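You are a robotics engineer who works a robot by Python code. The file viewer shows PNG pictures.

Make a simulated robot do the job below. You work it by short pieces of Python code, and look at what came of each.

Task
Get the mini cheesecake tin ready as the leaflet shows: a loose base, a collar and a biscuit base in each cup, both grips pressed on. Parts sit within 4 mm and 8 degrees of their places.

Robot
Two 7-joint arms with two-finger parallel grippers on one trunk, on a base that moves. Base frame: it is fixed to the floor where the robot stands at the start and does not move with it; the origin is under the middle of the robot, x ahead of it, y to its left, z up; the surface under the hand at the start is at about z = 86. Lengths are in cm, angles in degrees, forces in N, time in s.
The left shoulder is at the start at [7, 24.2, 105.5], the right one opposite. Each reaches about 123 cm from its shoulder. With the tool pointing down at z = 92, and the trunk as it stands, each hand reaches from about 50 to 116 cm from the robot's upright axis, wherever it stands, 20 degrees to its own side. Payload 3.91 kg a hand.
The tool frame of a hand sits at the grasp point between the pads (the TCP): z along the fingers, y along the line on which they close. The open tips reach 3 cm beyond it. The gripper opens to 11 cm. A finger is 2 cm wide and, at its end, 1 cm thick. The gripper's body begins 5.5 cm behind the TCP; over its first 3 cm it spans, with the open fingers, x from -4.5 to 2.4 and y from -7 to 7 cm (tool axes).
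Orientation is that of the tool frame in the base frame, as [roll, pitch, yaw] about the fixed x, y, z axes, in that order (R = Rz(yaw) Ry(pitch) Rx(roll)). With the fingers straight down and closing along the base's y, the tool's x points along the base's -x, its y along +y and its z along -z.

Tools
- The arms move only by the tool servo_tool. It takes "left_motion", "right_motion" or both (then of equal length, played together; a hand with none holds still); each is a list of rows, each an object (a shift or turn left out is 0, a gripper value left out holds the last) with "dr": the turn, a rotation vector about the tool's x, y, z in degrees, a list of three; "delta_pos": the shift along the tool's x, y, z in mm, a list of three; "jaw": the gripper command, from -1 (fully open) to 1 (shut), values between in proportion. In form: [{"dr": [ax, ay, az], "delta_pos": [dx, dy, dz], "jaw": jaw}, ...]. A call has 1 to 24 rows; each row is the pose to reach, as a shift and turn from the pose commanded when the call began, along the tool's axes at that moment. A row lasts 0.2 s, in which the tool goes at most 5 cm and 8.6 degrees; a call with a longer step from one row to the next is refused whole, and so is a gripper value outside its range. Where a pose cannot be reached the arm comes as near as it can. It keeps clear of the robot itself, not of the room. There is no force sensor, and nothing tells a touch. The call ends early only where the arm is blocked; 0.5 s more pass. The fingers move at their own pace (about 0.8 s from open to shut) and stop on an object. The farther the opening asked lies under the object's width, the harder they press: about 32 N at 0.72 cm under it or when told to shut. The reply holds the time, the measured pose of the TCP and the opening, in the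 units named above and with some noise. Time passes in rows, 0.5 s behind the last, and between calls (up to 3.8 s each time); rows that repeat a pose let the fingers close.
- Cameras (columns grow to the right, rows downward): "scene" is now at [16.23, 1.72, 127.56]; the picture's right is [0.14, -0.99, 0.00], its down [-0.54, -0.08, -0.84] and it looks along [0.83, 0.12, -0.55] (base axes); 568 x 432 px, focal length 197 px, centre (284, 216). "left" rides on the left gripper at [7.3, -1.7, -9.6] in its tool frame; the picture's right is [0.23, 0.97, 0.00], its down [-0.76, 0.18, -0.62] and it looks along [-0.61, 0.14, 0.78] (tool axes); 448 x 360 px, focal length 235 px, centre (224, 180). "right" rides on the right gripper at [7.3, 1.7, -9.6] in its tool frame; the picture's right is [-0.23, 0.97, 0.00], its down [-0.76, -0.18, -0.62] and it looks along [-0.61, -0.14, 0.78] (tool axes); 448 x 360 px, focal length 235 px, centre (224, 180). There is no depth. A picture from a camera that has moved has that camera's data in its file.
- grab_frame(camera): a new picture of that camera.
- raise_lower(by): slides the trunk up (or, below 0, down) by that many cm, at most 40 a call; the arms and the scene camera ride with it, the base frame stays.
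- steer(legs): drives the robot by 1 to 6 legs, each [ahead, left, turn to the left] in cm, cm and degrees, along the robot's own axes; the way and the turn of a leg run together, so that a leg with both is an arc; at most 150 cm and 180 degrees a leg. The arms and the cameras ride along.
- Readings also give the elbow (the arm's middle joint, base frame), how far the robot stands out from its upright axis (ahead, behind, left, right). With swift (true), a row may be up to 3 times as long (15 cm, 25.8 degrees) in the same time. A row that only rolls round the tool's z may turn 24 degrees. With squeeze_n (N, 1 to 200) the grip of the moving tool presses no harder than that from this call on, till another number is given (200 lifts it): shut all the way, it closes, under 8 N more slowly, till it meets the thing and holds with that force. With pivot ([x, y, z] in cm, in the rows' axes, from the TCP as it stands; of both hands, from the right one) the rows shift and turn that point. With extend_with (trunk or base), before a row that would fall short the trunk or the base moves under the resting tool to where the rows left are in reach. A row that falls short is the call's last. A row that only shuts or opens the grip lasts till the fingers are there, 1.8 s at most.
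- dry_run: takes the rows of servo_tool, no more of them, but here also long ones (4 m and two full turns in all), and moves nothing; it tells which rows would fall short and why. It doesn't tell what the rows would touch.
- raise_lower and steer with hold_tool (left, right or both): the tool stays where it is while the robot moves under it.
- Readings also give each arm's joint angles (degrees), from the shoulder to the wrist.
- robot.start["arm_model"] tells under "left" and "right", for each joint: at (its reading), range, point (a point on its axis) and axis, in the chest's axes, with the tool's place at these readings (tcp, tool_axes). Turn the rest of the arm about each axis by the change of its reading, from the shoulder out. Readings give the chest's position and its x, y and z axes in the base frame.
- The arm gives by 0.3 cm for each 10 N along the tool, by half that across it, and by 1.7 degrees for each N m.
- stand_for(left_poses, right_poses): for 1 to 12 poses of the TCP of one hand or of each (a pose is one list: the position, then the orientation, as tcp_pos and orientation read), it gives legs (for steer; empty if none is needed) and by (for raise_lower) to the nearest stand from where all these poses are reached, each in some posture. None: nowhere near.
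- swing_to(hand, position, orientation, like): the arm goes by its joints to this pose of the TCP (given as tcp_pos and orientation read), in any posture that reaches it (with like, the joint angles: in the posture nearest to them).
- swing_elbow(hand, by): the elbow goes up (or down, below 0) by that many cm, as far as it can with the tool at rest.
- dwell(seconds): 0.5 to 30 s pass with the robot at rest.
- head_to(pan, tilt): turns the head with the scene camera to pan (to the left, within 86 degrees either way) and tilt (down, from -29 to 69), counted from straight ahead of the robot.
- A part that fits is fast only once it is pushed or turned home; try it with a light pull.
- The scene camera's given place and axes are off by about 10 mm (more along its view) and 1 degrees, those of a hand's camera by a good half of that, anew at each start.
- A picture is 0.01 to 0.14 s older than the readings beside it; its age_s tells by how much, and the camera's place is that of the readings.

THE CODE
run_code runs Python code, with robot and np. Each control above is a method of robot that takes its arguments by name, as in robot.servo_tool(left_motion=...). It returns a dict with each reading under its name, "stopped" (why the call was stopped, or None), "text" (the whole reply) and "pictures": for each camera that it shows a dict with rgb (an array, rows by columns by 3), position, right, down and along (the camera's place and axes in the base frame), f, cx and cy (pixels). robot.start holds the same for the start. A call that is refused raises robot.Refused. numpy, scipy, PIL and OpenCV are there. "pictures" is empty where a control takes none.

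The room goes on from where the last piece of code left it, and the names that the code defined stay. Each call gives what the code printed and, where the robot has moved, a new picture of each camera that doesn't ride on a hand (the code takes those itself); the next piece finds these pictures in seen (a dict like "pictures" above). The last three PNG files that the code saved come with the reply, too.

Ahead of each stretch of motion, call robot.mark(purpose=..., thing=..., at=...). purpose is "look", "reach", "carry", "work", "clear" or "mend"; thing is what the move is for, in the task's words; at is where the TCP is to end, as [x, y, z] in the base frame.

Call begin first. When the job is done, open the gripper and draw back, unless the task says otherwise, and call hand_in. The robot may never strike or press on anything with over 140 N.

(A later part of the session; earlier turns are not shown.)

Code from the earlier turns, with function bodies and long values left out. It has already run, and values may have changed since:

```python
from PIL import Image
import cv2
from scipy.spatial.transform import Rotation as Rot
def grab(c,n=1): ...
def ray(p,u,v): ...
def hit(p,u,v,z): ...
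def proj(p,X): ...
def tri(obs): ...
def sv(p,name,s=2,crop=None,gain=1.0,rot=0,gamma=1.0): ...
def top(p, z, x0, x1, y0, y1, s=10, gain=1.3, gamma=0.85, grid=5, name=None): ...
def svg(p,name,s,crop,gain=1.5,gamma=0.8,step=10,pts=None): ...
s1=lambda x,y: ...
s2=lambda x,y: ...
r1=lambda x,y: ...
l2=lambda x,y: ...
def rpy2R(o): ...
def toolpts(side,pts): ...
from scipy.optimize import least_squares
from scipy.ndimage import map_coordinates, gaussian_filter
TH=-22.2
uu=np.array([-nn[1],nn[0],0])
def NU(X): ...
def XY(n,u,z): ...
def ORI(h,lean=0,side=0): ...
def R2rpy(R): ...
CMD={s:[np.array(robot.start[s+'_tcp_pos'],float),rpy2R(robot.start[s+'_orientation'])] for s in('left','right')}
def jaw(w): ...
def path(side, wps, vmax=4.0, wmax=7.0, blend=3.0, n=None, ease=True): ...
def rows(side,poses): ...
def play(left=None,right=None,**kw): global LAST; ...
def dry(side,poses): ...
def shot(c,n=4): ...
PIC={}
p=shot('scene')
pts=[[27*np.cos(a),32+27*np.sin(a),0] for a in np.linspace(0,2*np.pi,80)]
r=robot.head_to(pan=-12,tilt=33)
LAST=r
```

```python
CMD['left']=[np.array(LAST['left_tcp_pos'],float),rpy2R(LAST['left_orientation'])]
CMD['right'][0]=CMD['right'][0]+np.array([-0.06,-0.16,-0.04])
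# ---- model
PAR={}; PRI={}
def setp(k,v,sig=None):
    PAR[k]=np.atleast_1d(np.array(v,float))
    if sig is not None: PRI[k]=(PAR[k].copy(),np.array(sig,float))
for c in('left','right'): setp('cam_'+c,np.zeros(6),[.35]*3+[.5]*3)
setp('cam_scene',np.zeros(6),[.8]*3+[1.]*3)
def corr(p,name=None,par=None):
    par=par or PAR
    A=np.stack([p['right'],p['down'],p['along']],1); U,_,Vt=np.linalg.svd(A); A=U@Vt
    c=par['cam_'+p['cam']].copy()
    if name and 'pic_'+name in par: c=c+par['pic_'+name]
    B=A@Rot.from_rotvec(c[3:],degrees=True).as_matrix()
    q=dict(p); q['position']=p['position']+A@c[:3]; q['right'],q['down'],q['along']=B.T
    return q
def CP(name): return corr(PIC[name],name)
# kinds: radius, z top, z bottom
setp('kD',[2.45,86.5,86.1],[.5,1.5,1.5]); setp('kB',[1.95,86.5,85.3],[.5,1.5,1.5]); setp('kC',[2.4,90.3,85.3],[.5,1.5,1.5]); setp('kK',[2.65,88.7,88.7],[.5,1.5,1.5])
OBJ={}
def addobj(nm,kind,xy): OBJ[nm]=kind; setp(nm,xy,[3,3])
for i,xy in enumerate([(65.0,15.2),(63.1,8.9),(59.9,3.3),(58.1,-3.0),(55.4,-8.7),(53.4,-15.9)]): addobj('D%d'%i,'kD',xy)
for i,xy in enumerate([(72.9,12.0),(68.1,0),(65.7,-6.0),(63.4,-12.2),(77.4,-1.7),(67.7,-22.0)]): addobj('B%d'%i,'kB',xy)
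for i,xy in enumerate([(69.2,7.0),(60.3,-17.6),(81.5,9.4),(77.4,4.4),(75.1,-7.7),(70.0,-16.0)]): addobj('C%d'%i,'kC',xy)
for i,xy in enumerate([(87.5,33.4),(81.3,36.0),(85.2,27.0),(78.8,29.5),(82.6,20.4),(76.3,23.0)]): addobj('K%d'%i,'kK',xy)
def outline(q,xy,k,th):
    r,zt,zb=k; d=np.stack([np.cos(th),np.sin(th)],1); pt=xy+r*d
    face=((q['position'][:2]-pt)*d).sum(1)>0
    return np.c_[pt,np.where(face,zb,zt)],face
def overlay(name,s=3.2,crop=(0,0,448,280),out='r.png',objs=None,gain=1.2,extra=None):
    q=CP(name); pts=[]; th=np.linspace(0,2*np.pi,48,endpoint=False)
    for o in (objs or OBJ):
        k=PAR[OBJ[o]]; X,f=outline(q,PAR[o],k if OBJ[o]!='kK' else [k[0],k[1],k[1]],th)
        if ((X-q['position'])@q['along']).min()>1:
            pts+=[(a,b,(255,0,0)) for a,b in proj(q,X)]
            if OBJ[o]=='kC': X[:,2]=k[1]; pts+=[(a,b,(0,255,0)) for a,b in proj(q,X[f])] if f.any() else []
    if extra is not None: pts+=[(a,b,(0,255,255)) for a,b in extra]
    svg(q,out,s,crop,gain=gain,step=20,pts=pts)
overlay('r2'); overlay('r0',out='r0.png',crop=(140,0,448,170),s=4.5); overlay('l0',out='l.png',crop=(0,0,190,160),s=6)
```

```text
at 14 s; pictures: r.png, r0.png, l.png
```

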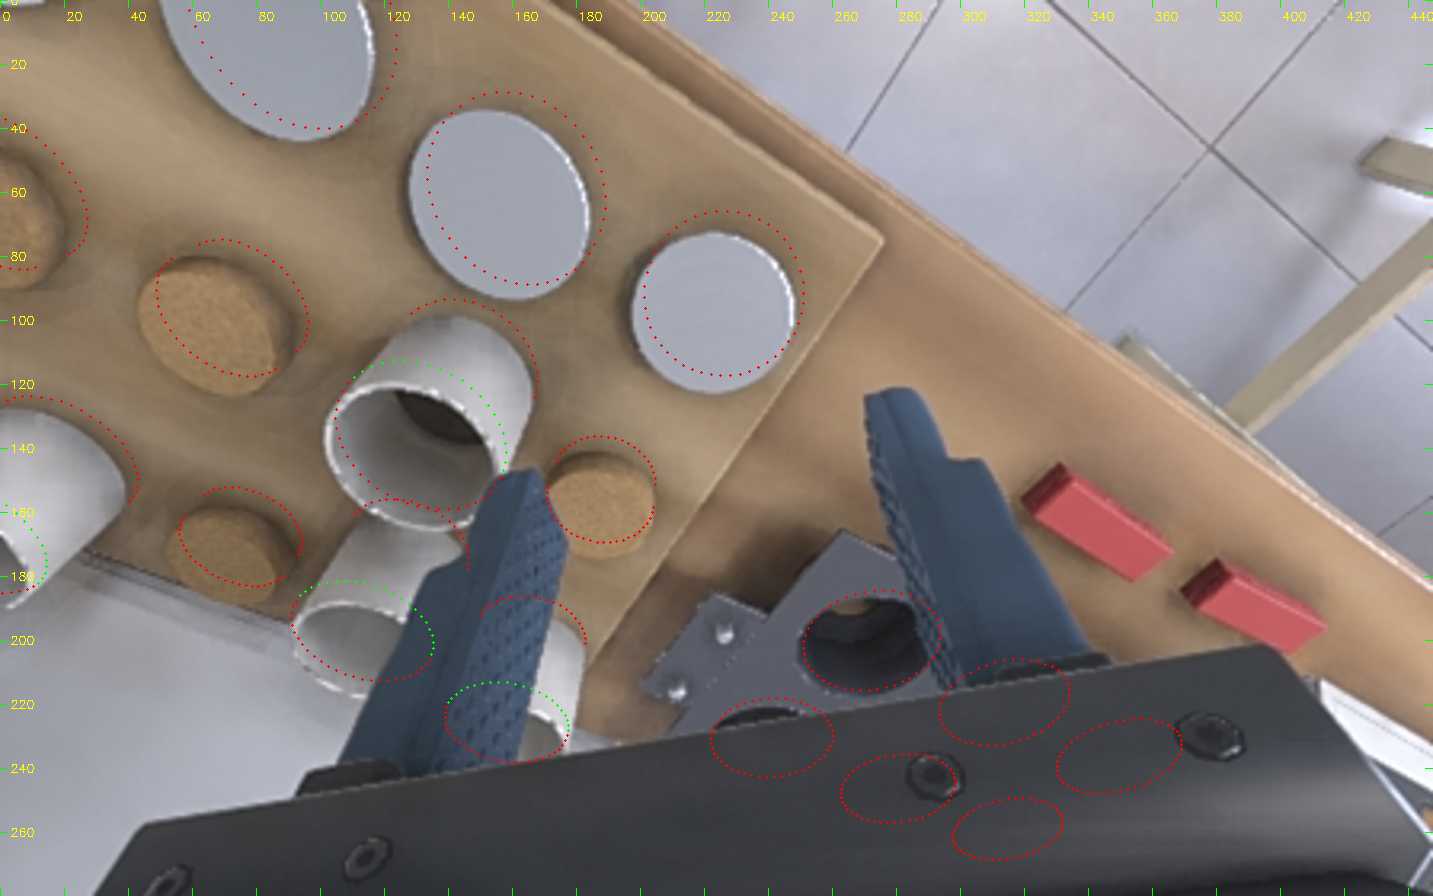

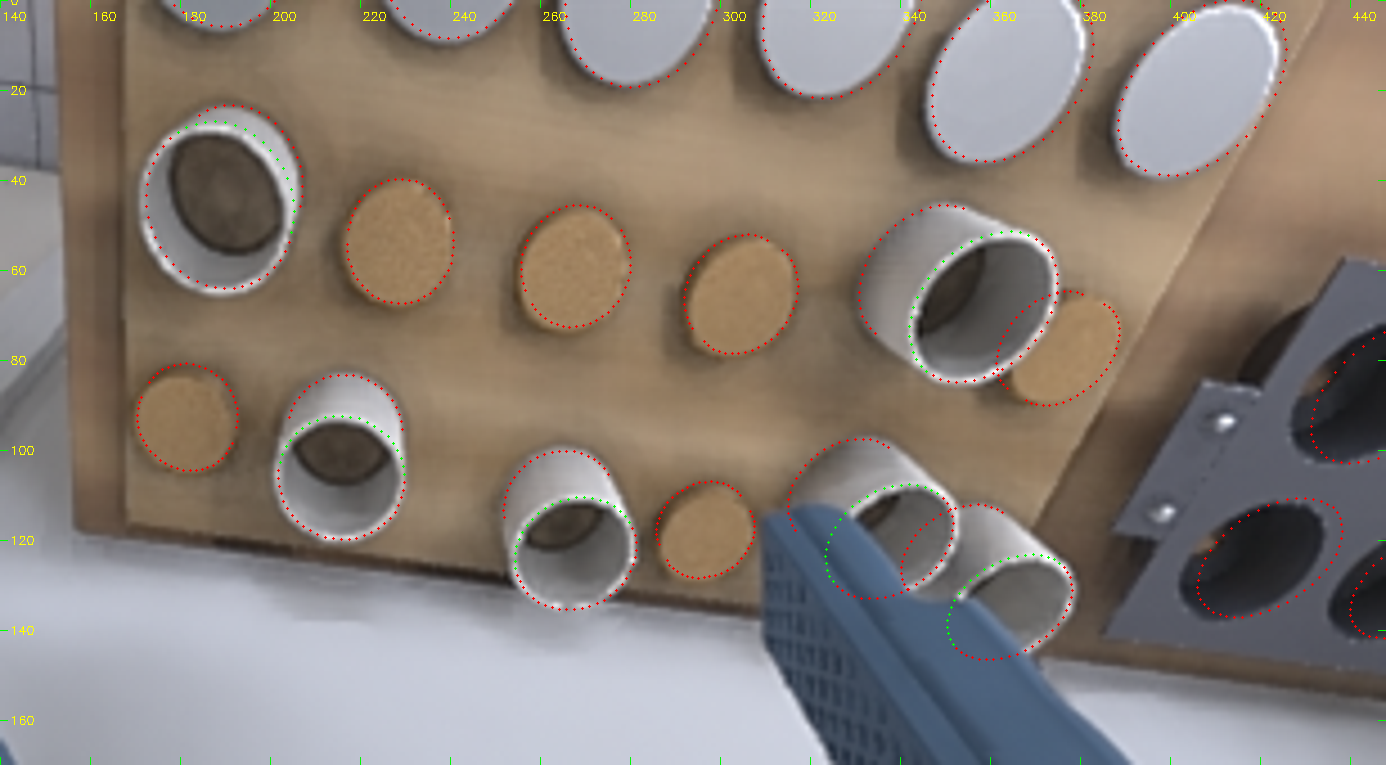

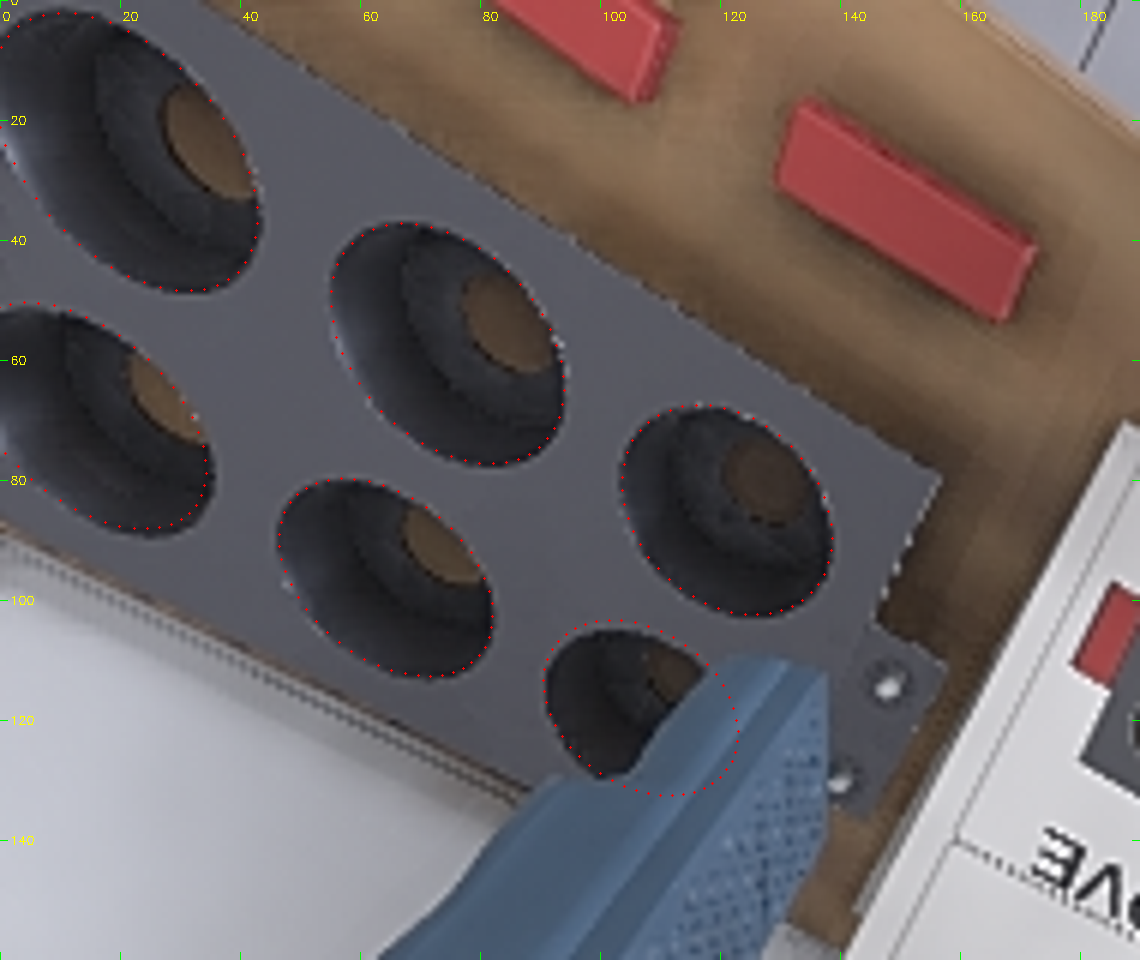

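```python
def gmask(p):
    H,W=p['rgb'].shape[:2]; m=np.zeros((H,W),np.uint8)
    if p['cam']=='scene': return m
    T=lambda P:p['tcp']+np.array(P,float)@p['Rt'].T
    for s in(-1,1):
        for (t,z0,z1) in((.8,.8,3.0),(1.3,-5,1.0)):
            uv=proj(p,T([[x,s*(p['open']/2+y),z] for x in(-1,1) for y in(0,t) for z in(z0,z1)]))
            cv2.fillConvexPoly(m,cv2.convexHull(uv.astype(np.int32)),1)
    if p['cam']=='right': cv2.fillPoly(m,[np.array([(0,310),(40,254),(398,198),(448,262),(448,360),(0,360)])],1)
    else: cv2.fillPoly(m,[np.array([(448,300),(395,238),(50,190),(0,250),(0,360),(448,360)])],1)
    return cv2.dilate(m,np.ones((9,9),np.uint8))
def samp(im,uv): return np.stack([map_coordinates(im[...,c],[uv[...,1]-.5,uv[...,0]-.5],order=1,mode='nearest') for c in range(im.shape[2])],-1)
EDG={}
def edges(name,o,search=8,win=1.8,n=72,mask=None,minq=4,q=None,store=True):
    q=q or CP(name); p=PIC[name]
    if 'sm' not in p: p['sm']=gaussian_filter(np.asarray(p['rgb'],float),(.6,.6,0)); p['mask']=gmask(p)
    k=PAR[OBJ[o]]; k=k if OBJ[o]!='kK' else [k[0],k[1],k[1]]
    th=np.linspace(0,2*np.pi,n,endpoint=False); X,f=outline(q,PAR[o],k,th)
    if ((X-q['position'])@q['along']).min()<2: return 0
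    uv=proj(q,X); X2=X+0.02*np.c_[-np.sin(th),np.cos(th),0*th]; t=proj(q,X2)-uv; t/=np.linalg.norm(t,axis=1)[:,None]; nr=np.c_[t[:,1],-t[:,0]]
    H,W=p['mask'].shape
    def ok(uv):
        i=(uv[:,0]>3)&(uv[:,0]<W-3)&(uv[:,1]>3)&(uv[:,1]<H-3); j=i.copy(); j[i]=p['mask'][uv[i,1].astype(int),uv[i,0].astype(int)]==0; return j
    v=ok(uv)&(f==np.roll(f,1))&(f==np.roll(f,-1))
    if mask is not None: v&=mask(X,f,th)
    if v.sum()<n/5: return 0
    best=(0,np.zeros(2))
    if search:
        sh=np.array([(a,b) for a in np.arange(-search,search+.1,1) for b in np.arange(-search,search+.1,1)])
        U=uv[v][None]+sh[:,None]
        g=np.linalg.norm(samp(p['sm'],U+nr[v])-samp(p['sm'],U-nr[v]),axis=-1); sc=np.sqrt(g).mean(1); best=(sc.max(),sh[sc.argmax()])
    uv=uv+best[1]; v&=ok(uv)
    ss=np.arange(-win,win+.01,.1); U=uv[:,None]+ss[None,:,None]*nr[:,None]
    g=np.linalg.norm(samp(p['sm'],U+.6*nr[:,None])-samp(p['sm'],U-.6*nr[:,None]),axis=-1)
    i=g.argmax(1); v&=(i>0)&(i<len(ss)-1)&(g.max(1)>minq)
    w=np.clip(g-.8*g.max(1)[:,None],0,None); s=(w*ss).sum(1)/(w.sum(1)+1e-9)
    E=dict(th=th[v],face=f[v],uv=(uv+s[:,None]*nr)[v],nr=nr[v])
    if store: EDG[(name,o)]=E
    return int(v.sum()) if store else E
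PTS=[]  # (pic, param name, u, v, sigma)
WPIC={}
def eres(q,o,E,par):
    k=par[OBJ[o]]; zb=k[2] if OBJ[o]!='kK' else k[1]
    X=np.c_[par[o][:2]+k[0]*np.c_[np.cos(E['th']),np.sin(E['th'])],np.where(E['face'],zb,k[1])]
    return ((proj(q,X)-E['uv'])*E['nr']).sum(1)
def BA(free,pics=None,extra=None,verbose=True):
    keys=[k for k in free]; sizes=[len(PAR[k]) for k in keys]; x0=np.concatenate([PAR[k] for k in keys]); off=np.r_[0,np.cumsum(sizes)]
    use=[(k,E) for k,E in EDG.items() if pics is None or k[0] in pics]
    pts=[t for t in PTS if pics is None or t[0] in pics]
    names={k[0] for k,E in use}|{t[0] for t in pts}
    def fun(x):
        par=dict(PAR); par.update({k:x[off[i]:off[i+1]] for i,k in enumerate(keys)})
        Q={n:corr(PIC[n],n,par) for n in names}; R=[]
        for (n,o),E in use:
            e=eres(Q[n],o,E,par); e=np.sign(e)*np.sqrt(2*.35**2*np.log1p((e/.35)**2/2)*2)
            R.append(e/(1.0*WPIC.get(n,1))*(0.6 if OBJ[o]=='kB' else 1))
        for n,k,u,v,sg in pts: R.append((proj(Q[n],par[k])-[u,v])/sg)
        for k in keys:
            if k in PRI: R.append((par[k]-PRI[k][0])/PRI[k][1])
        if extra: R.append(extra(par))
        return np.concatenate(R)
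    s=least_squares(fun,x0,x_scale=1,method='lm'); cov=np.linalg.pinv(s.jac.T@s.jac); sd=np.sqrt(np.diag(cov))
    for i,k in enumerate(keys):
        PAR[k]=s.x[off[i]:off[i+1]].copy()
        if verbose: print(k,PAR[k],'+-',sd[off[i]:off[i+1]])
    if verbose:
        for n in sorted(names):
            e=[eres(CP(n),o,E,PAR) for (m,o),E in use if m==n]
            if e: e=np.concatenate(e); print(n,len(e),'mad',np.round(np.median(abs(e)),2),end='; ')
        print()
def addpic(n,s=(.03,.07)): setp('pic_'+n,np.zeros(6),[s[0]]*3+[s[1]]*3)
for n in['r0','r1','r2','l0','l1','s0','s3']: addpic(n)
WPIC.update(s0=1.5,s3=1.5,l0=1.4,l1=1.4,r1=1.4,r2=1.4)
vis={'r0':['D%d'%i for i in range(6)]+['B1','B2','B3','B4','B5','C0','C1','C4','C5','K4','K5'],
 'r1':['D0','D1','D2','B0','B1','B4','C0','K5'],'r2':['D0','D1','D2','B0','B1','B4','C0','K5'],
 'l0':['K%d'%i for i in range(6)],'l1':['K%d'%i for i in range(6)],
 's0':['D%d'%i for i in range(6)]+['K%d'%i for i in range(6)]+['C1','C5','C0'],'s3':['D%d'%i for i in range(6)]+['K%d'%i for i in range(6)]+['C1','C5','C0']}
for it in range(3):
    for n in vis:
        for o in vis[n]: edges(n,o,search=(8 if n[0]=='r' else 3) if it==0 else 1,win=1.8 if n[0]!='s' else 1.2)
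    free=['cam_left','cam_right','cam_scene','kD','kB','kC','kK']+sorted({o for n in vis for o in vis[n]})+['pic_'+n for n in vis]
    BA(free,verbose=it==2)
overlay('r2'); overlay('r0',out='r0.png',crop=(140,0,448,170),s=4.5); overlay('s3',out='s.png',crop=(200,180,430,270),s=6)
```

```text
cam_left [ 0.15 -0.11  0.09 -0.35 -0.56 -0.11] +- [0.23 0.27 0.25 0.3  0.29 0.28]
cam_right [ 0.03 -0.44 -0.2  -0.39  0.09  0.63] +- [0.17 0.21 0.21 0.17 0.14 0.15]
cam_scene [ 0.78 -0.12  0.4   0.09 -0.27 -0.74] +- [0.25 0.3  0.18 0.2  0.18 0.13]
kD [ 2.41 87.25 87.17] +- [0.01 0.25 0.25]
kB [ 1.87 87.52 86.55] +- [0.02 0.26 0.26]
kC [ 2.41 91.09 86.17] +- [0.01 0.25 0.25]
kK [ 2.69 88.7  88.7 ] +- [0.01 0.25 1.5 ]
B0 [72.35 12.01] +- [0.2 0.2]
B1 [67.89  0.05] +- [0.19 0.18]
B2 [65.57 -5.87] +- [0.19 0.19]
B3 [ 63.19 -11.89] +- [0.19 0.19]
B4 [77.11 -1.67] +- [0.21 0.2 ]
B5 [ 67.33 -21.51] +- [0.21 0.2 ]
C0 [69.03  7.  ] +- [0.18 0.18]
C1 [ 60.14 -17.32] +- [0.19 0.18]
C4 [74.63 -7.53] +- [0.2 0.2]
C5 [ 69.57 -15.72] +- [0.2  0.19]
D0 [65.03 14.94] +- [0.18 0.18]
D1 [63.03  8.68] +- [0.18 0.18]
D2 [59.74  3.25] +- [0.17 0.17]
D3 [57.9  -2.94] +- [0.17 0.17]
D4 [55.42 -8.45] +- [0.17 0.18]
D5 [ 53.4 -15.5] +- [0.18 0.18]
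K0 [88.06 33.13] +- [0.24 0.21]
K1 [81.59 35.75] +- [0.22 0.2 ]
K2 [85.48 26.66] +- [0.23 0.21]
K3 [79.01 29.25] +- [0.21 0.19]
K4 [82.96 20.16] +- [0.22 0.21]
K5 [76.44 22.77] +- [0.2  0.19]
pic_r0 [ 0.    0.   -0.   -0.02  0.01  0.02] +- [0.03 0.03 0.03 0.07 0.07 0.06]
pic_r1 [ 0.04 -0.02 -0.04  0.05  0.07  0.05] +- [0.03 0.03 0.03 0.06 0.06 0.06]
pic_r2 [-0.05  0.01  0.04 -0.04 -0.08 -0.06] +- [0.03 0.03 0.03 0.06 0.06 0.06]
pic_l0 [-0.   -0.   -0.   -0.   -0.01 -0.  ] +- [0.03 0.03 0.03 0.06 0.06 0.06]
pic_l1 [ 0.    0.    0.   -0.01  0.   -0.  ] +- [0.03 0.03 0.03 0.06 0.06 0.06]
pic_s0 [ 0.01 -0.    0.    0.01  0.04 -0.03] +- [0.03 0.03 0.03 0.06 0.06 0.06]
pic_s3 [-0.01  0.   -0.   -0.01 -0.04  0.03] +- [0.03 0.03 0.03 0.06 0.06 0.06]
l0 324 mad 0.17; l1 325 mad 0.17; r0 887 mad 0.2; r1 424 mad 0.17; r2 415 mad 0.2; s0 925 mad 0.17; s3 944 mad 0.14;
at 14 s; pictures: r.png, r0.png, s.png
```

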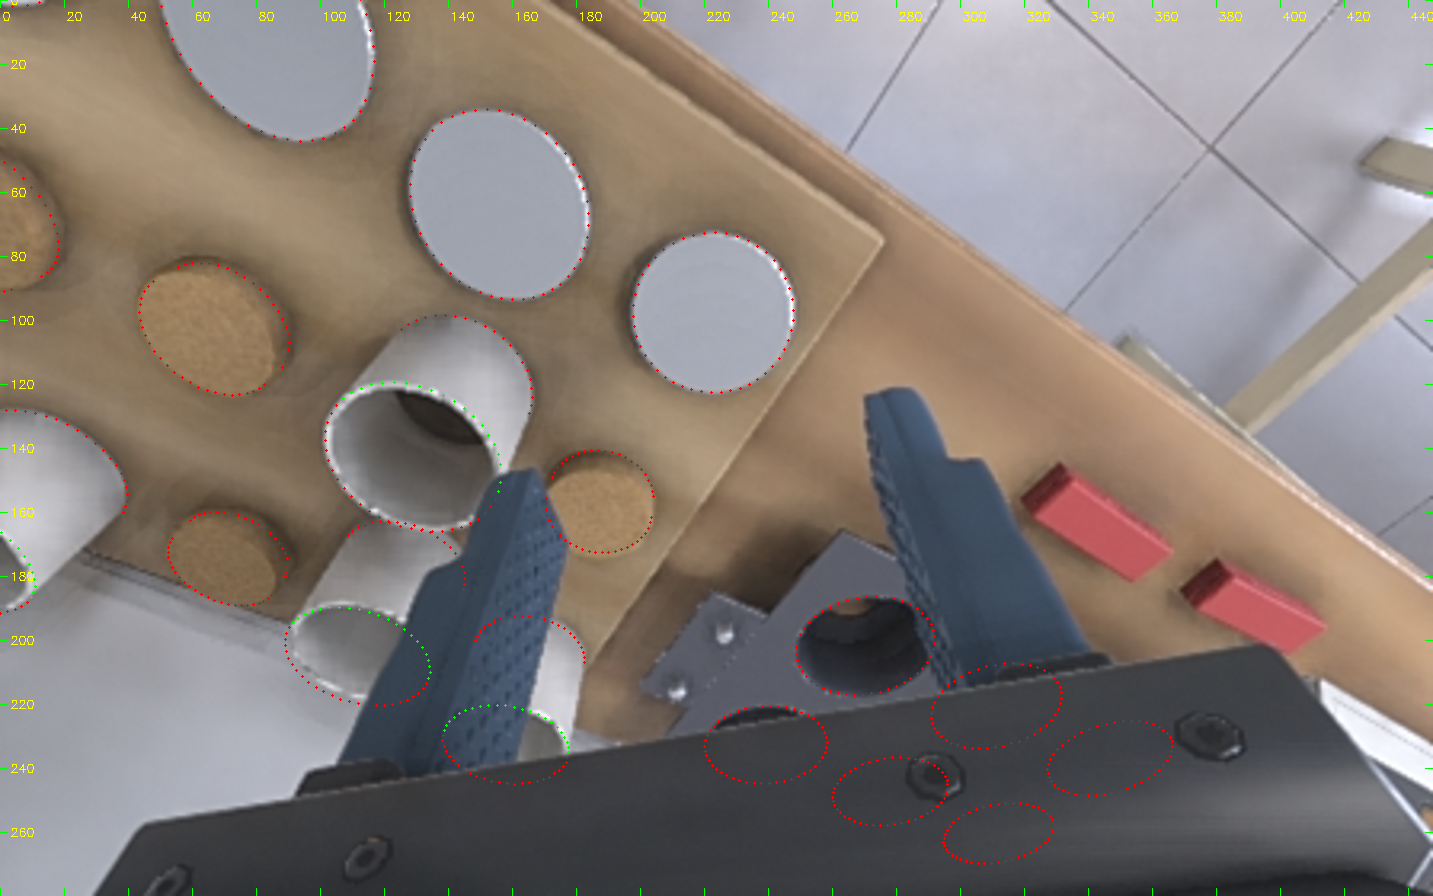

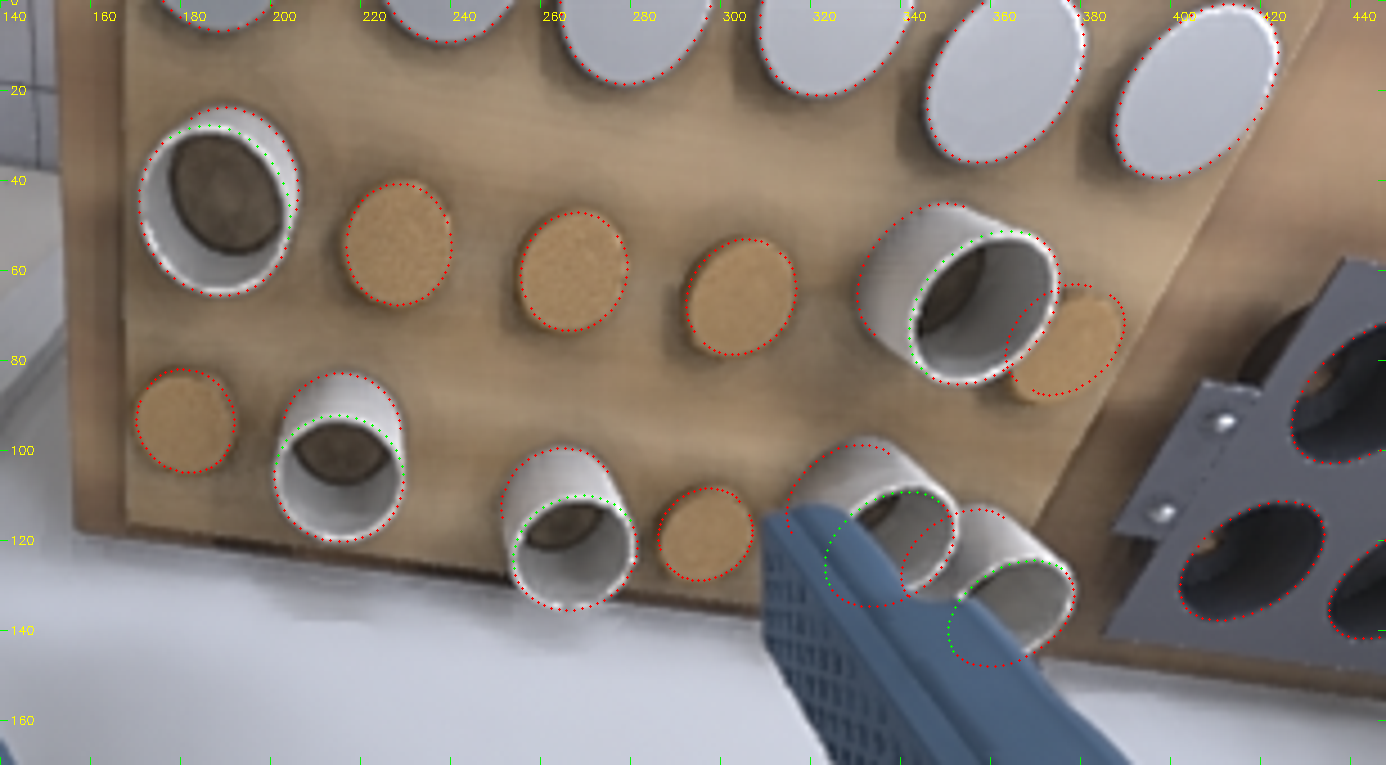

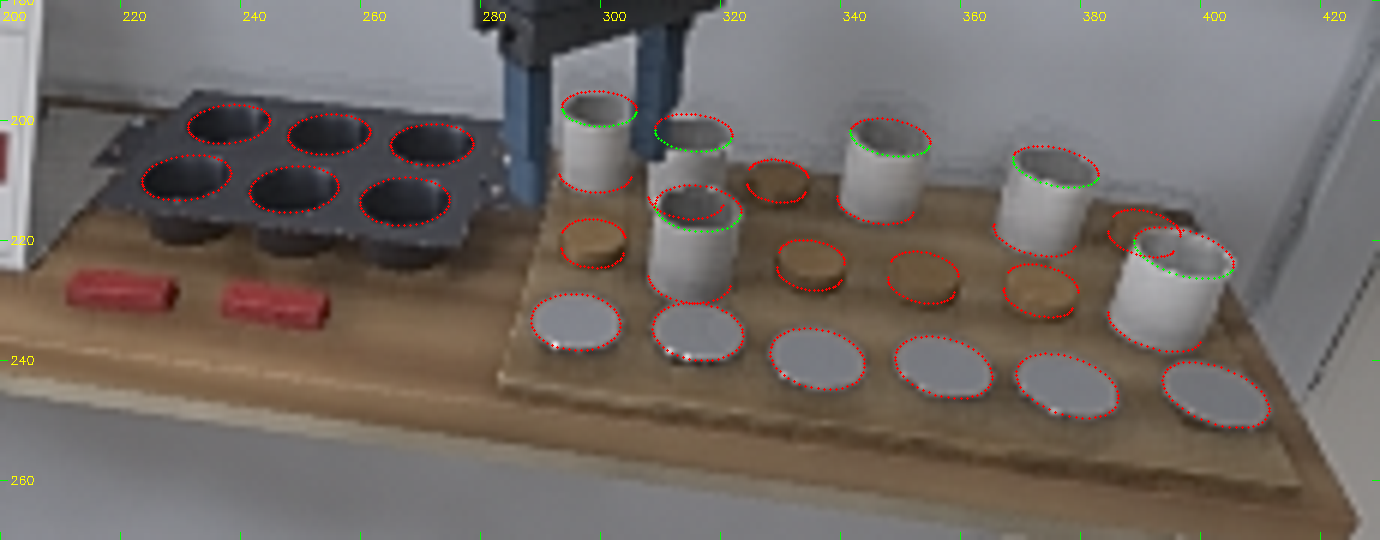

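```python
def T2B(p,P): return p['tcp']+np.array(P,float)@p['Rt'].T
def tiles(lst,name):
    Image.fromarray(np.concatenate([np.concatenate(r,1) for r in lst],0)).save(name)
def tip(n,c):
    q=corr(PIC[n]); pts=[[x,s*q['open']/2,z] for x in(-1,1) for s in(-1,1) for z in np.arange(0,3.1,.5)]
    return svg(q,'t.tmp.bmp',10,(c[0]-30,c[1]-25,c[0]+30,c[1]+35),gain=1.5,step=10,pts=[(a,b,(255,0,0)) for a,b in proj(q,T2B(q,pts))])
tiles([[tip('r0',(135,165)),tip('r0',(315,130))],[tip('r2',(165,160)),tip('r2',(280,135))]],'r.png')
```

```text
at 14 s; pictures: r.png
```

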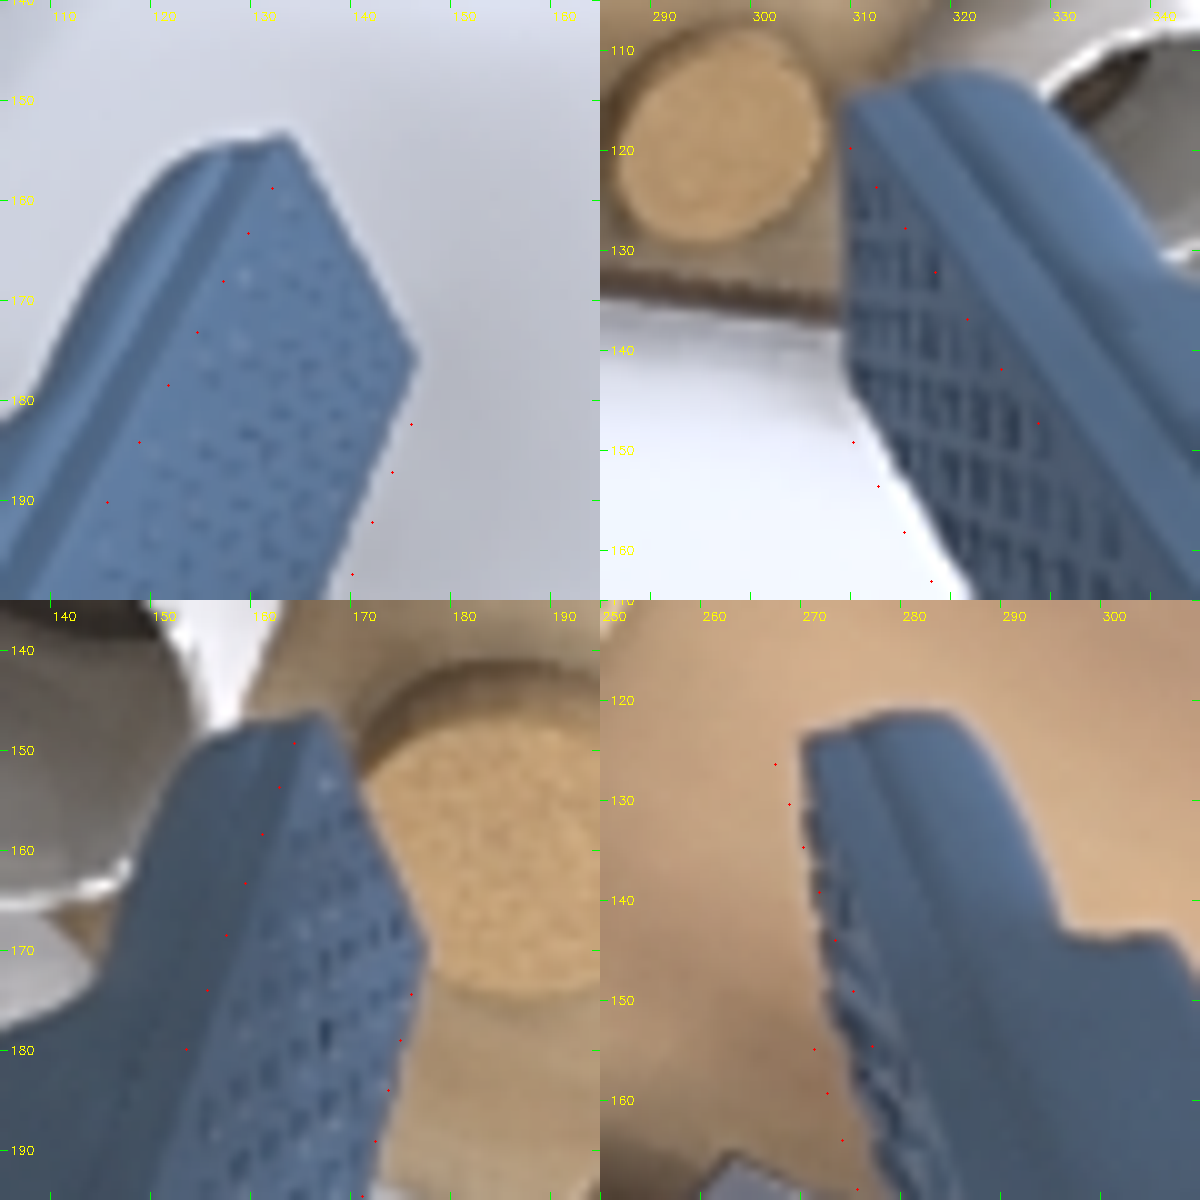

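```python
MOUNT={}
for c in('right','left'):
    Ms=[]
    for n,p in PIC.items():
        if p['cam']==c:
            m=np.stack([(p['position']-p['tcp'])@p['Rt'],p['right']@p['Rt'],p['down']@p['Rt'],p['along']@p['Rt']]); Ms.append(m); print(n,np.round(m.ravel(),3).tolist())
    m=np.mean(Ms,0); MOUNT[c]=dict(cam=c,position=m[0],right=m[1],down=m[2],along=m[3],f=235.3,cx=224.,cy=180.)
FING=[('right',11.02,1,-1,134.0,153.2),('right',11.02,-1,-1,146.9,175.8),('right',11.02,1,1,309.2,114.2),('right',11.02,-1,1,309.3,142.5),
('right',6.36,1,-1,167.6,146.0),('right',6.36,-1,-1,178.0,170.0),('right',6.36,1,1,269.8,123.4),('right',6.36,-1,1,272.2,149.5)]
setp('pad',[0.95,0,3.0],[.1,.05,.05])
def fres(par):
    R=[]; w,dy,z=par['pad']; Q={c:corr(MOUNT[c],None,par) for c in MOUNT}
    for c,op,sx,sy,u,v in FING: R.append((proj(Q[c],[sx*w,sy*(op/2+dy),z])-[u,v])/.4)
    return np.concatenate(R)
BA(free+['pad'],extra=fres); print(fres(PAR)*.4)
```

```text
r0 [7.297, 1.856, -9.604, -0.228, 0.974, -0.001, -0.761, -0.179, -0.623, -0.607, -0.141, 0.782]
r1 [7.118, 1.729, -9.495, -0.228, 0.974, 0.0, -0.762, -0.178, -0.623, -0.606, -0.142, 0.782]
r2 [7.11, 1.9, -9.625, -0.228, 0.974, -0.003, -0.762, -0.18, -0.621, -0.606, -0.139, 0.784]
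l0 [7.273, -1.677, -9.57, 0.226, 0.974, 0.0, -0.764, 0.177, -0.621, -0.605, 0.14, 0.784]
l1 [7.263, -1.677, -9.58, 0.226, 0.974, 0.001, -0.764, 0.178, -0.62, -0.604, 0.14, 0.784]
l2 [7.323, -1.637, -9.51, 0.225, 0.974, 0.001, -0.763, 0.177, -0.622, -0.606, 0.139, 0.783]
cam_left [ 0.18  0.07 -0.15 -0.43 -0.67 -0.25] +- [0.2  0.24 0.22 0.28 0.27 0.26]
cam_right [ 0.01 -0.1  -0.58 -0.4   0.1   0.63] +- [0.03 0.05 0.09 0.14 0.11 0.08]
cam_scene [ 0.78 -0.52  0.15  0.12 -0.25 -0.77] +- [0.18 0.23 0.13 0.19 0.16 0.11]
kD [ 2.41 87.74 87.66] +- [0.01 0.12 0.12]
kB [ 1.87 88.01 87.04] +- [0.02 0.13 0.14]
kC [ 2.41 91.59 86.66] +- [0.01 0.11 0.12]
kK [ 2.69 89.18 88.7 ] +- [0.01 0.13 1.5 ]
B0 [72.4  11.99] +- [0.1  0.07]
B1 [67.94  0.03] +- [0.08 0.05]
B2 [65.61 -5.9 ] +- [0.09 0.06]
B3 [ 63.23 -11.92] +- [0.09 0.06]
B4 [77.16 -1.69] +- [0.1  0.06]
B5 [ 67.37 -21.54] +- [0.11 0.07]
C0 [69.07  6.98] +- [0.07 0.04]
C1 [ 60.18 -17.35] +- [0.08 0.05]
C4 [74.68 -7.55] +- [0.09 0.05]
C5 [ 69.61 -15.75] +- [0.09 0.05]
D0 [65.07 14.93] +- [0.07 0.04]
D1 [63.07  8.66] +- [0.06 0.03]
D2 [59.78  3.23] +- [0.06 0.04]
D3 [57.94 -2.97] +- [0.07 0.04]
D4 [55.46 -8.47] +- [0.07 0.06]
D5 [ 53.45 -15.52] +- [0.1  0.08]
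K0 [88.09 33.11] +- [0.13 0.11]
K1 [81.62 35.73] +- [0.12 0.1 ]
K2 [85.52 26.65] +- [0.11 0.09]
K3 [79.06 29.24] +- [0.1  0.08]
K4 [83.01 20.16] +- [0.1  0.08]
K5 [76.5  22.77] +- [0.09 0.07]
pic_r0 [ 0.    0.    0.   -0.02  0.01  0.02] +- [0.03 0.03 0.03 0.06 0.06 0.06]
pic_r1 [ 0.04 -0.02 -0.04  0.05  0.07  0.05] +- [0.03 0.03 0.03 0.06 0.06 0.06]
pic_r2 [-0.04  0.01  0.04 -0.03 -0.08 -0.05] +- [0.03 0.03 0.03 0.06 0.06 0.06]
pic_l0 [-0.   -0.   -0.   -0.   -0.01 -0.  ] +- [0.03 0.03 0.03 0.06 0.06 0.06]
pic_l1 [ 0.    0.    0.   -0.01 -0.   -0.  ] +- [0.03 0.03 0.03 0.06 0.06 0.06]
pic_s0 [ 0.01 -0.    0.    0.01  0.04 -0.03] +- [0.03 0.03 0.03 0.05 0.05 0.06]
pic_s3 [-0.01  0.   -0.   -0.01 -0.04  0.03] +- [0.03 0.03 0.03 0.05 0.05 0.06]
pad [0.95 0.04 3.02] +- [0.01 0.03 0.05]
l0 324 mad 0.16; l1 325 mad 0.16; r0 887 mad 0.2; r1 424 mad 0.18; r2 415 mad 0.2; s0 925 mad 0.17; s3 944 mad 0.15; 
[-0.13  0.23 -0.19  0.17 -0.01  0.14  0.31 -0.18  0.05 -0.1   0.3  -0.56 -0.68 -0.12  0.41  0.46]
at 14 s; pictures: none, as the robot has not moved
```

```python
MOUNT['right']['position']=np.array([7.25,1.75,-9.58]); MOUNT['left']['position']=np.array([7.27,-1.68,-9.57])
def from_tcp(p):
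    m=MOUNT[p['cam']]
    if 'given' not in p: p['given']={k:np.array(p[k]) for k in('position','right','down','along')}
    p['position']=p['tcp']+p['Rt']@m['position']
    for k in('right','down','along'): p[k]=p['Rt']@m[k]
for n in vis: addpic(n,(.08,.08))
BA(free+['pad'],extra=fres,verbose=False); print({k:PAR[k] for k in PAR if k[:5] in('pic_r','cam_r','kD')})
for n,p in PIC.items():
    if p['cam']!='scene': from_tcp(p)
BA(free+['pad'],extra=fres,verbose=False); print({k:PAR[k] for k in PAR if k[:5] in('pic_r','cam_r','kD','kC','kK','D0')})
```

```text
{'cam_right': array([ 0.1 , -0.06, -0.53, -0.37,  0.11,  0.6 ]), 'kD': array([ 2.41, 87.72, 87.64]), 'pic_r0': array([ 0.01, -0.  , -0.  , -0.01,  0.01,  0.01]), 'pic_r1': array([ 0.07, -0.04, -0.06,  0.02,  0.02,  0.03]), 'pic_r2': array([-0.08,  0.01,  0.07, -0.01, -0.04, -0.03])}
{'cam_right': array([ 0.09, -0.04, -0.52, -0.32,  0.17,  0.58]), 'kD': array([ 2.41, 87.75, 87.68]), 'kC': array([ 2.41, 91.59, 86.67]), 'kK': array([ 2.68, 89.18, 88.7 ]), 'D0': array([65.02, 14.92]), 'pic_r0': array([-0.  , -0.02, -0.02, -0.01,  0.01, -0.  ]), 'pic_r1': array([-0.02, -0.03,  0.01,  0.01, -0.01,  0.  ]), 'pic_r2': array([ 0.02,  0.02,  0.04, -0.01,  0.  , -0.01])}
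at 14 s; pictures: none, as the robot has not moved
```

```python
def shot(c,n=4,name=None):
    ps=[robot.grab_frame(camera=c)['pictures'][c] for i in range(n)]
    p=dict(ps[-1]); p['rgb']=np.mean([np.asarray(q['rgb'],float) for q in ps],0); p['cam']=c
    for k in ['position','right','down','along']: p[k]=np.mean([np.asarray(q[k],float) for q in ps],0)
    if c!='scene':
        p['tcp']=np.array(LAST[c+'_tcp_pos'],float); p['Rt']=rpy2R(LAST[c+'_orientation']); p['open']=LAST[c+'_opening']; from_tcp(p)
    if name: PIC[name]=p; addpic(name,(.04,.06))
    return p
q=CP('l0'); th=np.linspace(0,2*np.pi,40,endpoint=False)
def circ(xy,r,z,n=40):
    th=np.linspace(0,2*np.pi,n,endpoint=False); return np.c_[xy[0]+r*np.cos(th),xy[1]+r*np.sin(th),np.full(n,z)]
ex=[]
for k in range(6): ex+=[proj(q,circ(PAR['K%d'%k],1.3,86.3)),proj(q,circ(PAR['K%d'%k],2.6,86.3))]
svg(q,'l.png',9,(40,25,170,140),gain=2.5,gamma=.7,pts=[(a,b,(255,0,0)) for a,b in np.concatenate(ex)])
for o in OBJ: print(o,NU(PAR[o]),end='; ')
print()
for nm,(u,v) in dict(stud1=(148,114.2),stud2=(140,130),tabc1=(157.5,110.5),tabc2=(144,136),tinFL=(157,79.8)).items(): print(nm,NU(hit(q,u,v,89.2)))
print('leaflet corner',NU(hit(q,188,70.3,85.9)))
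q3=CP('s3'); print('apex',NU(tri([(CP('s0'),213.3,135),(q3,210.6,139)])[0]),'foot',NU(tri([(CP('s0'),197.3,210.7),(q3,204.6,224.8),(q,188,70.3)])[0]))
```

```text
D0 [54.57 38.38]; D1 [55.09 31.83]; D2 [54.11 25.56]; D3 [54.76 19.14]; D4 [54.55 13.1 ]; D5 [55.36  5.82]; B0 [62.46 38.45]; B1 [62.86 25.69]; B2 [62.96 19.33]; B3 [63.04 12.86]; B4 [72.03 27.59]; B5 [70.5   5.55]; C0 [61.28 32.55]; C1 [62.29  6.69]; C2 [71.91 39.5 ]; C3 [70.   33.32]; C4 [71.96 21.23]; C5 [70.38 11.74]; K0 [68.98 63.9 ]; K1 [62.01 63.88]; K2 [69.05 56.95]; K3 [62.09 56.92]; K4 [69.17 50.  ]; K5 [62.17 49.97]; 
stud1 [63.86 69.19 89.2 ]
stud2 [67.42 69.23 89.2 ]
tabc1 [62.33 70.22 89.2 ]
tabc2 [68.12 70.28 89.2 ]
tinFL [57.86 68.05 89.2 ]
leaflet corner [54.87 71.32 85.9 ]
apex [ 69.62  71.44 112.24] foot [54.87 71.3  86.08]
at 14 s; pictures: l.png
```

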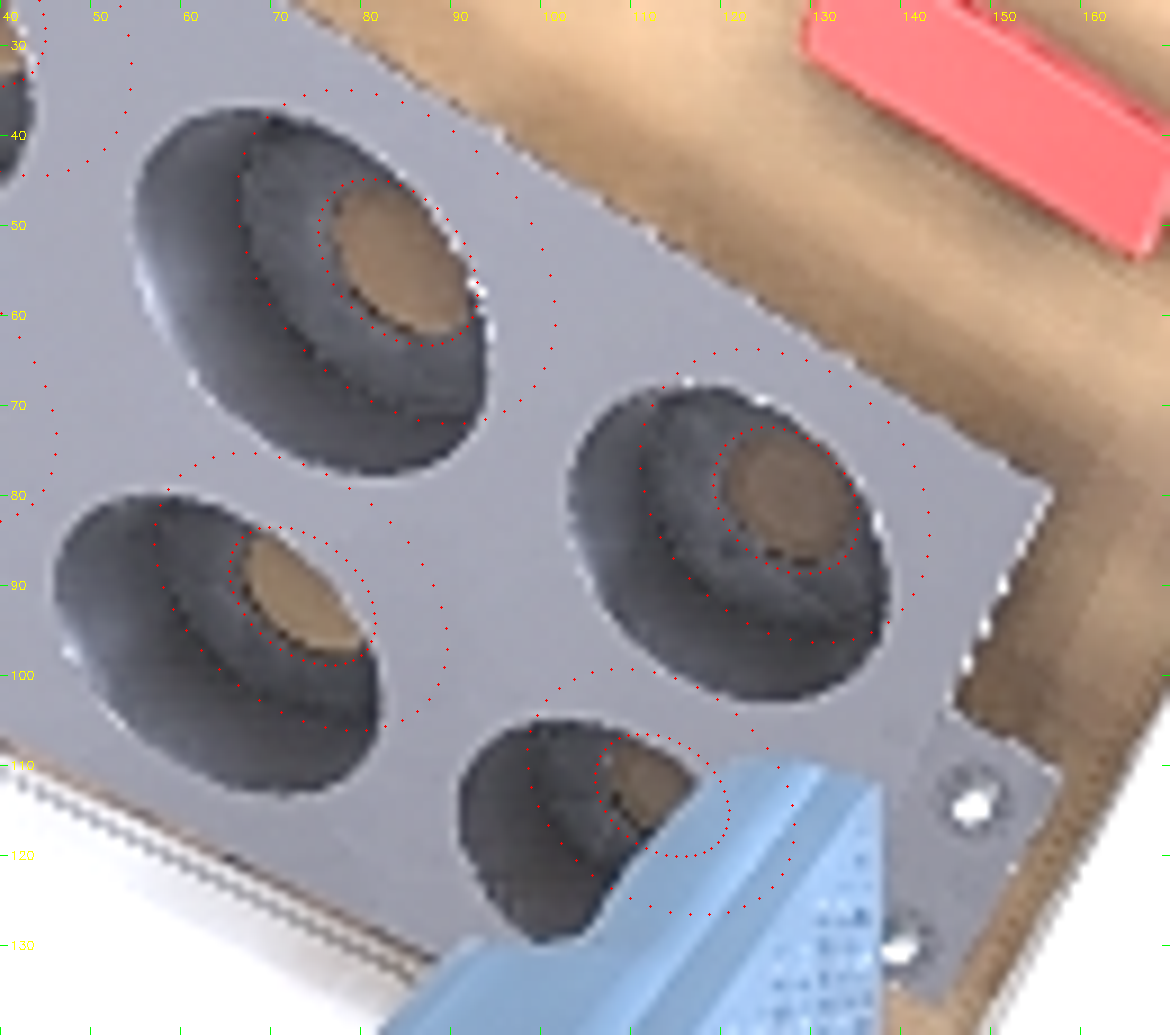

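```python
q0=CP('s0')
print('switch',[NU(tri([(q0,*a),(q3,*b)])[0]) for a,b in [((368,109),(376.5,104.5)),((405,111),(408,105.5)),((374.3,115.7),(383.2,110.6)),((393.8,116.5),(399.8,110.8))]])
print('skirting',[NU(hit(q0,180+x/4,60+y/4,0)) for x,y in [(165,893),(330,996),(550,1125),(720,1218)]])
print('table back',[NU(hit(CP('r0'),140+x/4.5,y/4.5,86.0)) for x,y in [(75,530),(400,572),(760,620),(1100,665),(1380,697)]],[NU(hit(CP('l0'),x/6,y/6,86.0)) for x,y in [(0,527),(520,800)]])
K=lambda i,z:np.r_[PAR['K%d'%i],z]
O=lambda o,z:np.r_[PAR[o],z]
CMD['right']=[np.array(LAST['right_tcp_pos'],float),rpy2R(LAST['right_orientation'])]
dry('right',[(O('D0',90.1),ORI(23),0),(O('D0',97),ORI(23),0),(K(0,97),ORI(TH),0),(K(0,92.3),ORI(TH),0),(O('D3',97),ORI(23),0),(O('D3',90),ORI(23),0),(O('D5',97),ORI(23),0),(O('D5',90),ORI(23),0),(O('D5',97),ORI(23),0),(O('C5',93),ORI(TH,10),0)])
```

```text
switch [array([ 76.46,  18.58, 123.39]), array([ 75.88,   9.93, 123.41]), array([ 75.4 ,  16.49, 121.98]), array([ 75.16,  11.94, 122.1 ])]
skirting [array([75.52, 99.02,  0.  ]), array([75.11, 59.18,  0.  ]), array([75.77, 18.73,  0.  ]), array([76.97, -6.06,  0.  ])]
table back [array([76.5 ,  0.73, 86.  ]), array([76.36, 15.16, 86.  ]), array([76.28, 32.18, 86.  ]), array([76.17, 49.35, 86.  ]), array([75.82, 64.15, 86.  ])] [array([75.99, 46.29, 86.  ]), array([76.2, 60.9, 86. ])]
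every row is in reach
at 14 s; pictures: scene
```

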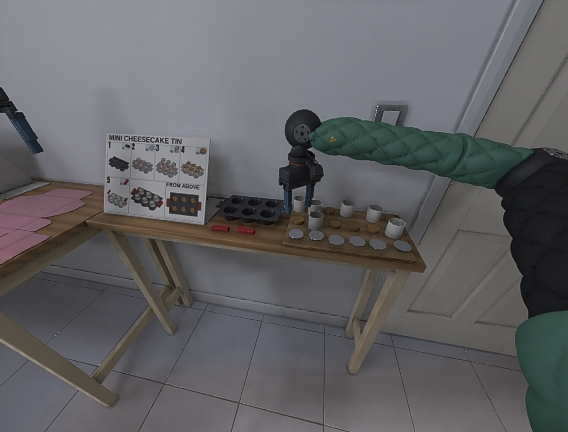

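```python
robot.mark(purpose='reach',thing='loose base',at=O('D0',90.15).tolist())
r=play(right=path('right',[(O('D0',94),ORI(23),jaw(6.2)),(O('D0',90.2),ORI(23),None)],vmax=3))
p=shot('right',name='r3'); overlay('r3')
s=shot('scene',name='s4'); svg(s,'s.png',12,(265,195,345,260),step=10);
```

```text
right t 15.9 pos [64.97, 14.91, 90.15] err [-0.05 -0.01 -0.05] [-0.04  0.09 -0.1 ] open 6.19 q [94.6, 49.8, -89.8, 121.1, -85.9, 91.5, -131.5] stopped None
at 16 s; pictures: scene, r.png, s.png
```

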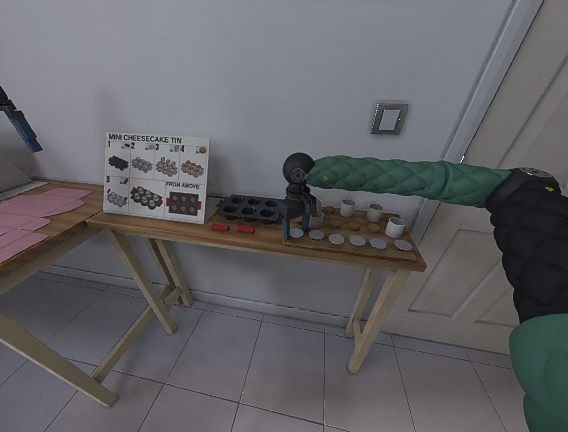

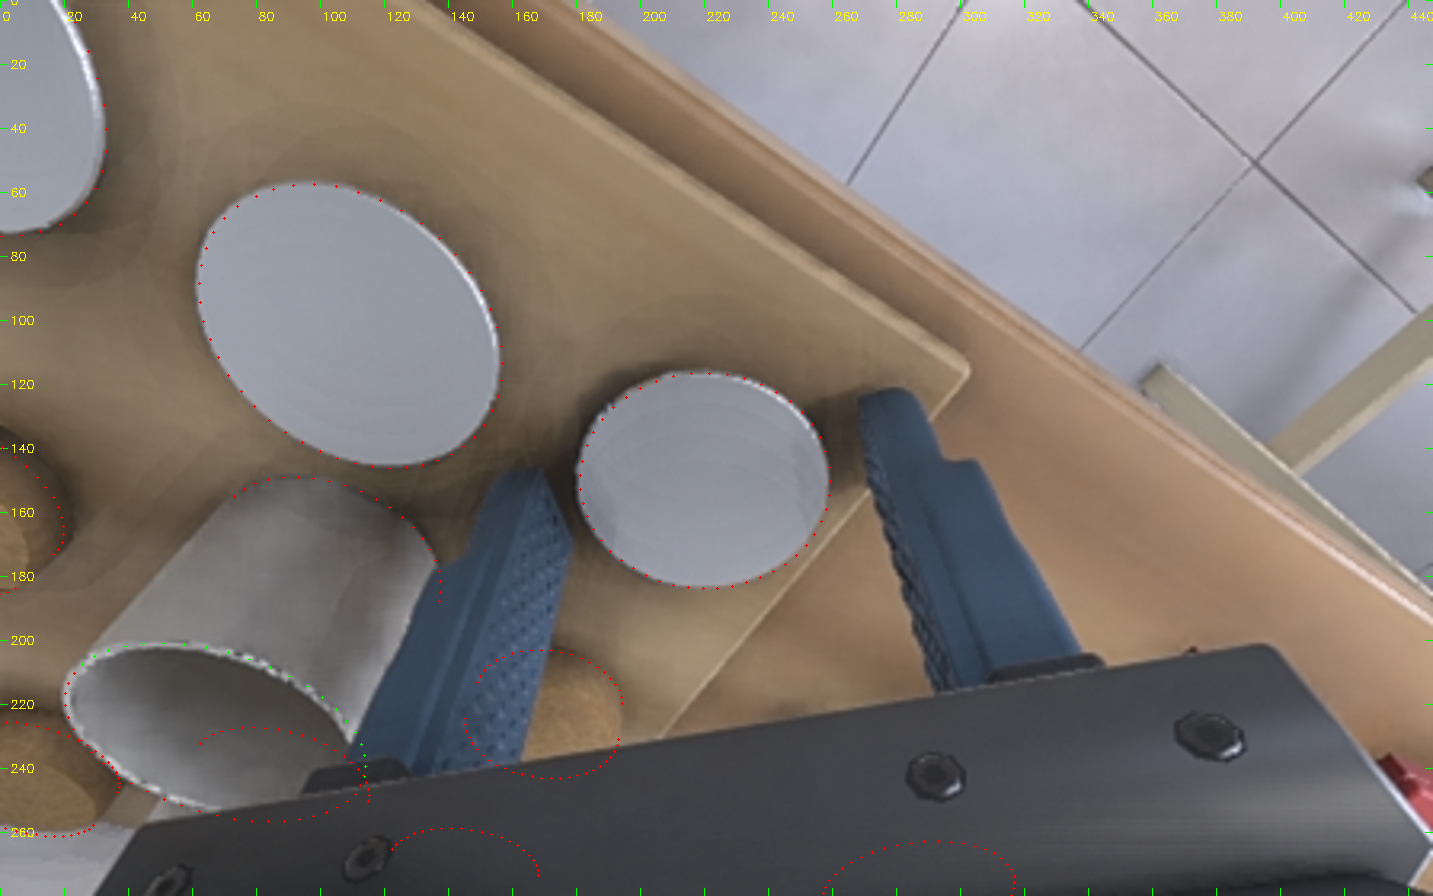

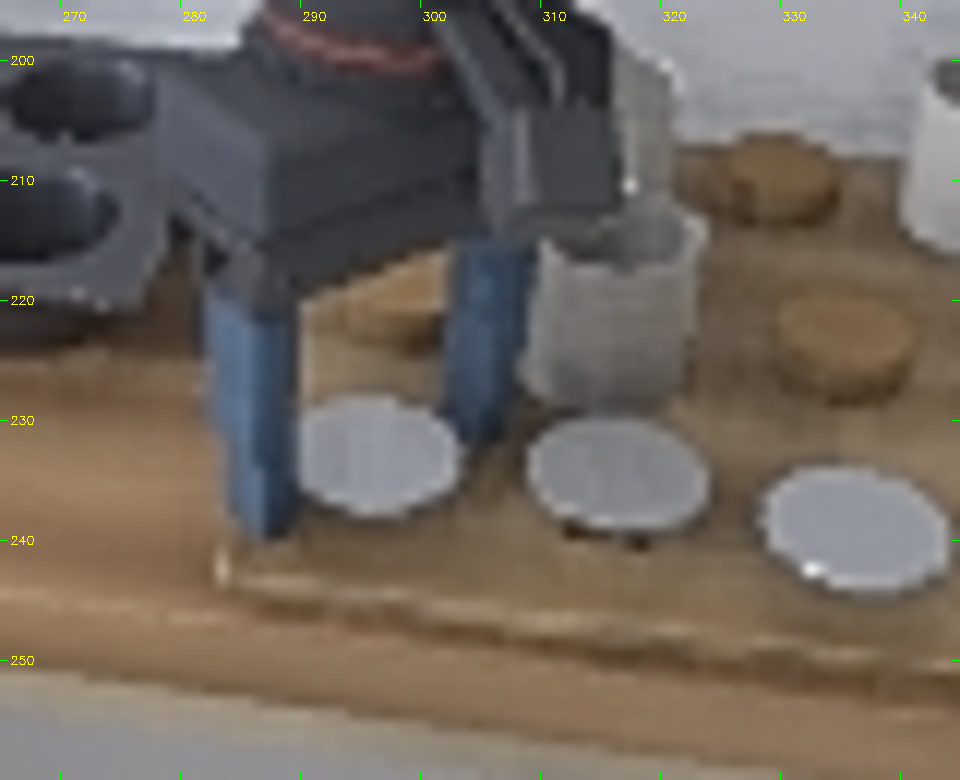

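```python
def hold(side,j,n=1): return [(CMD[side][0],CMD[side][1],j)]*n
robot.mark(purpose='reach',thing='loose base',at=O('D0',90.15).tolist())
r=play(right=hold('right',1.0),squeeze_n=12)
p=shot('right',name='r4'); svg(p,'r0.png',6,(130,90,310,220),gain=1.2)
HT=-21.6
if 4.3<r['right_opening']<5.1:
    robot.mark(purpose='carry',thing='loose base',at=K(0,92.4).tolist())
    r=play(right=path('right',[(O('D0',96.5),ORI(23),None),(XY(64,52,97.5),ORI(HT+12),None),(K(0,95.5)-0.5*uu,ORI(HT),None)],vmax=3.5))
    p=shot('right',name='r5'); overlay('r5')
    s=shot('scene',name='s5'); svg(s,'s.png',6,(180,100,350,250),step=10); print(NU(r['right_elbow']))
```

```text
right t 17.8 pos [64.97, 14.92, 90.12] err [-0.05  0.   -0.08] [-0.09 -0.04 -0.1 ] open 4.67 q [94.5, 49.7, -89.7, 121.1, -86.2, 91.5, -131.4] stopped None
right t 20.9 pos [87.95, 32.56, 95.43] err [ 0.13 -0.08 -0.07] [0.13 0.06 0.1 ] open 4.67 q [97.4, 21.4, -90.3, 80.6, -83.8, 93.0, -99.0] stopped None
[ 57.22  14.03 111.92]
at 21 s; pictures: scene, r0.png, r.png, s.png
```

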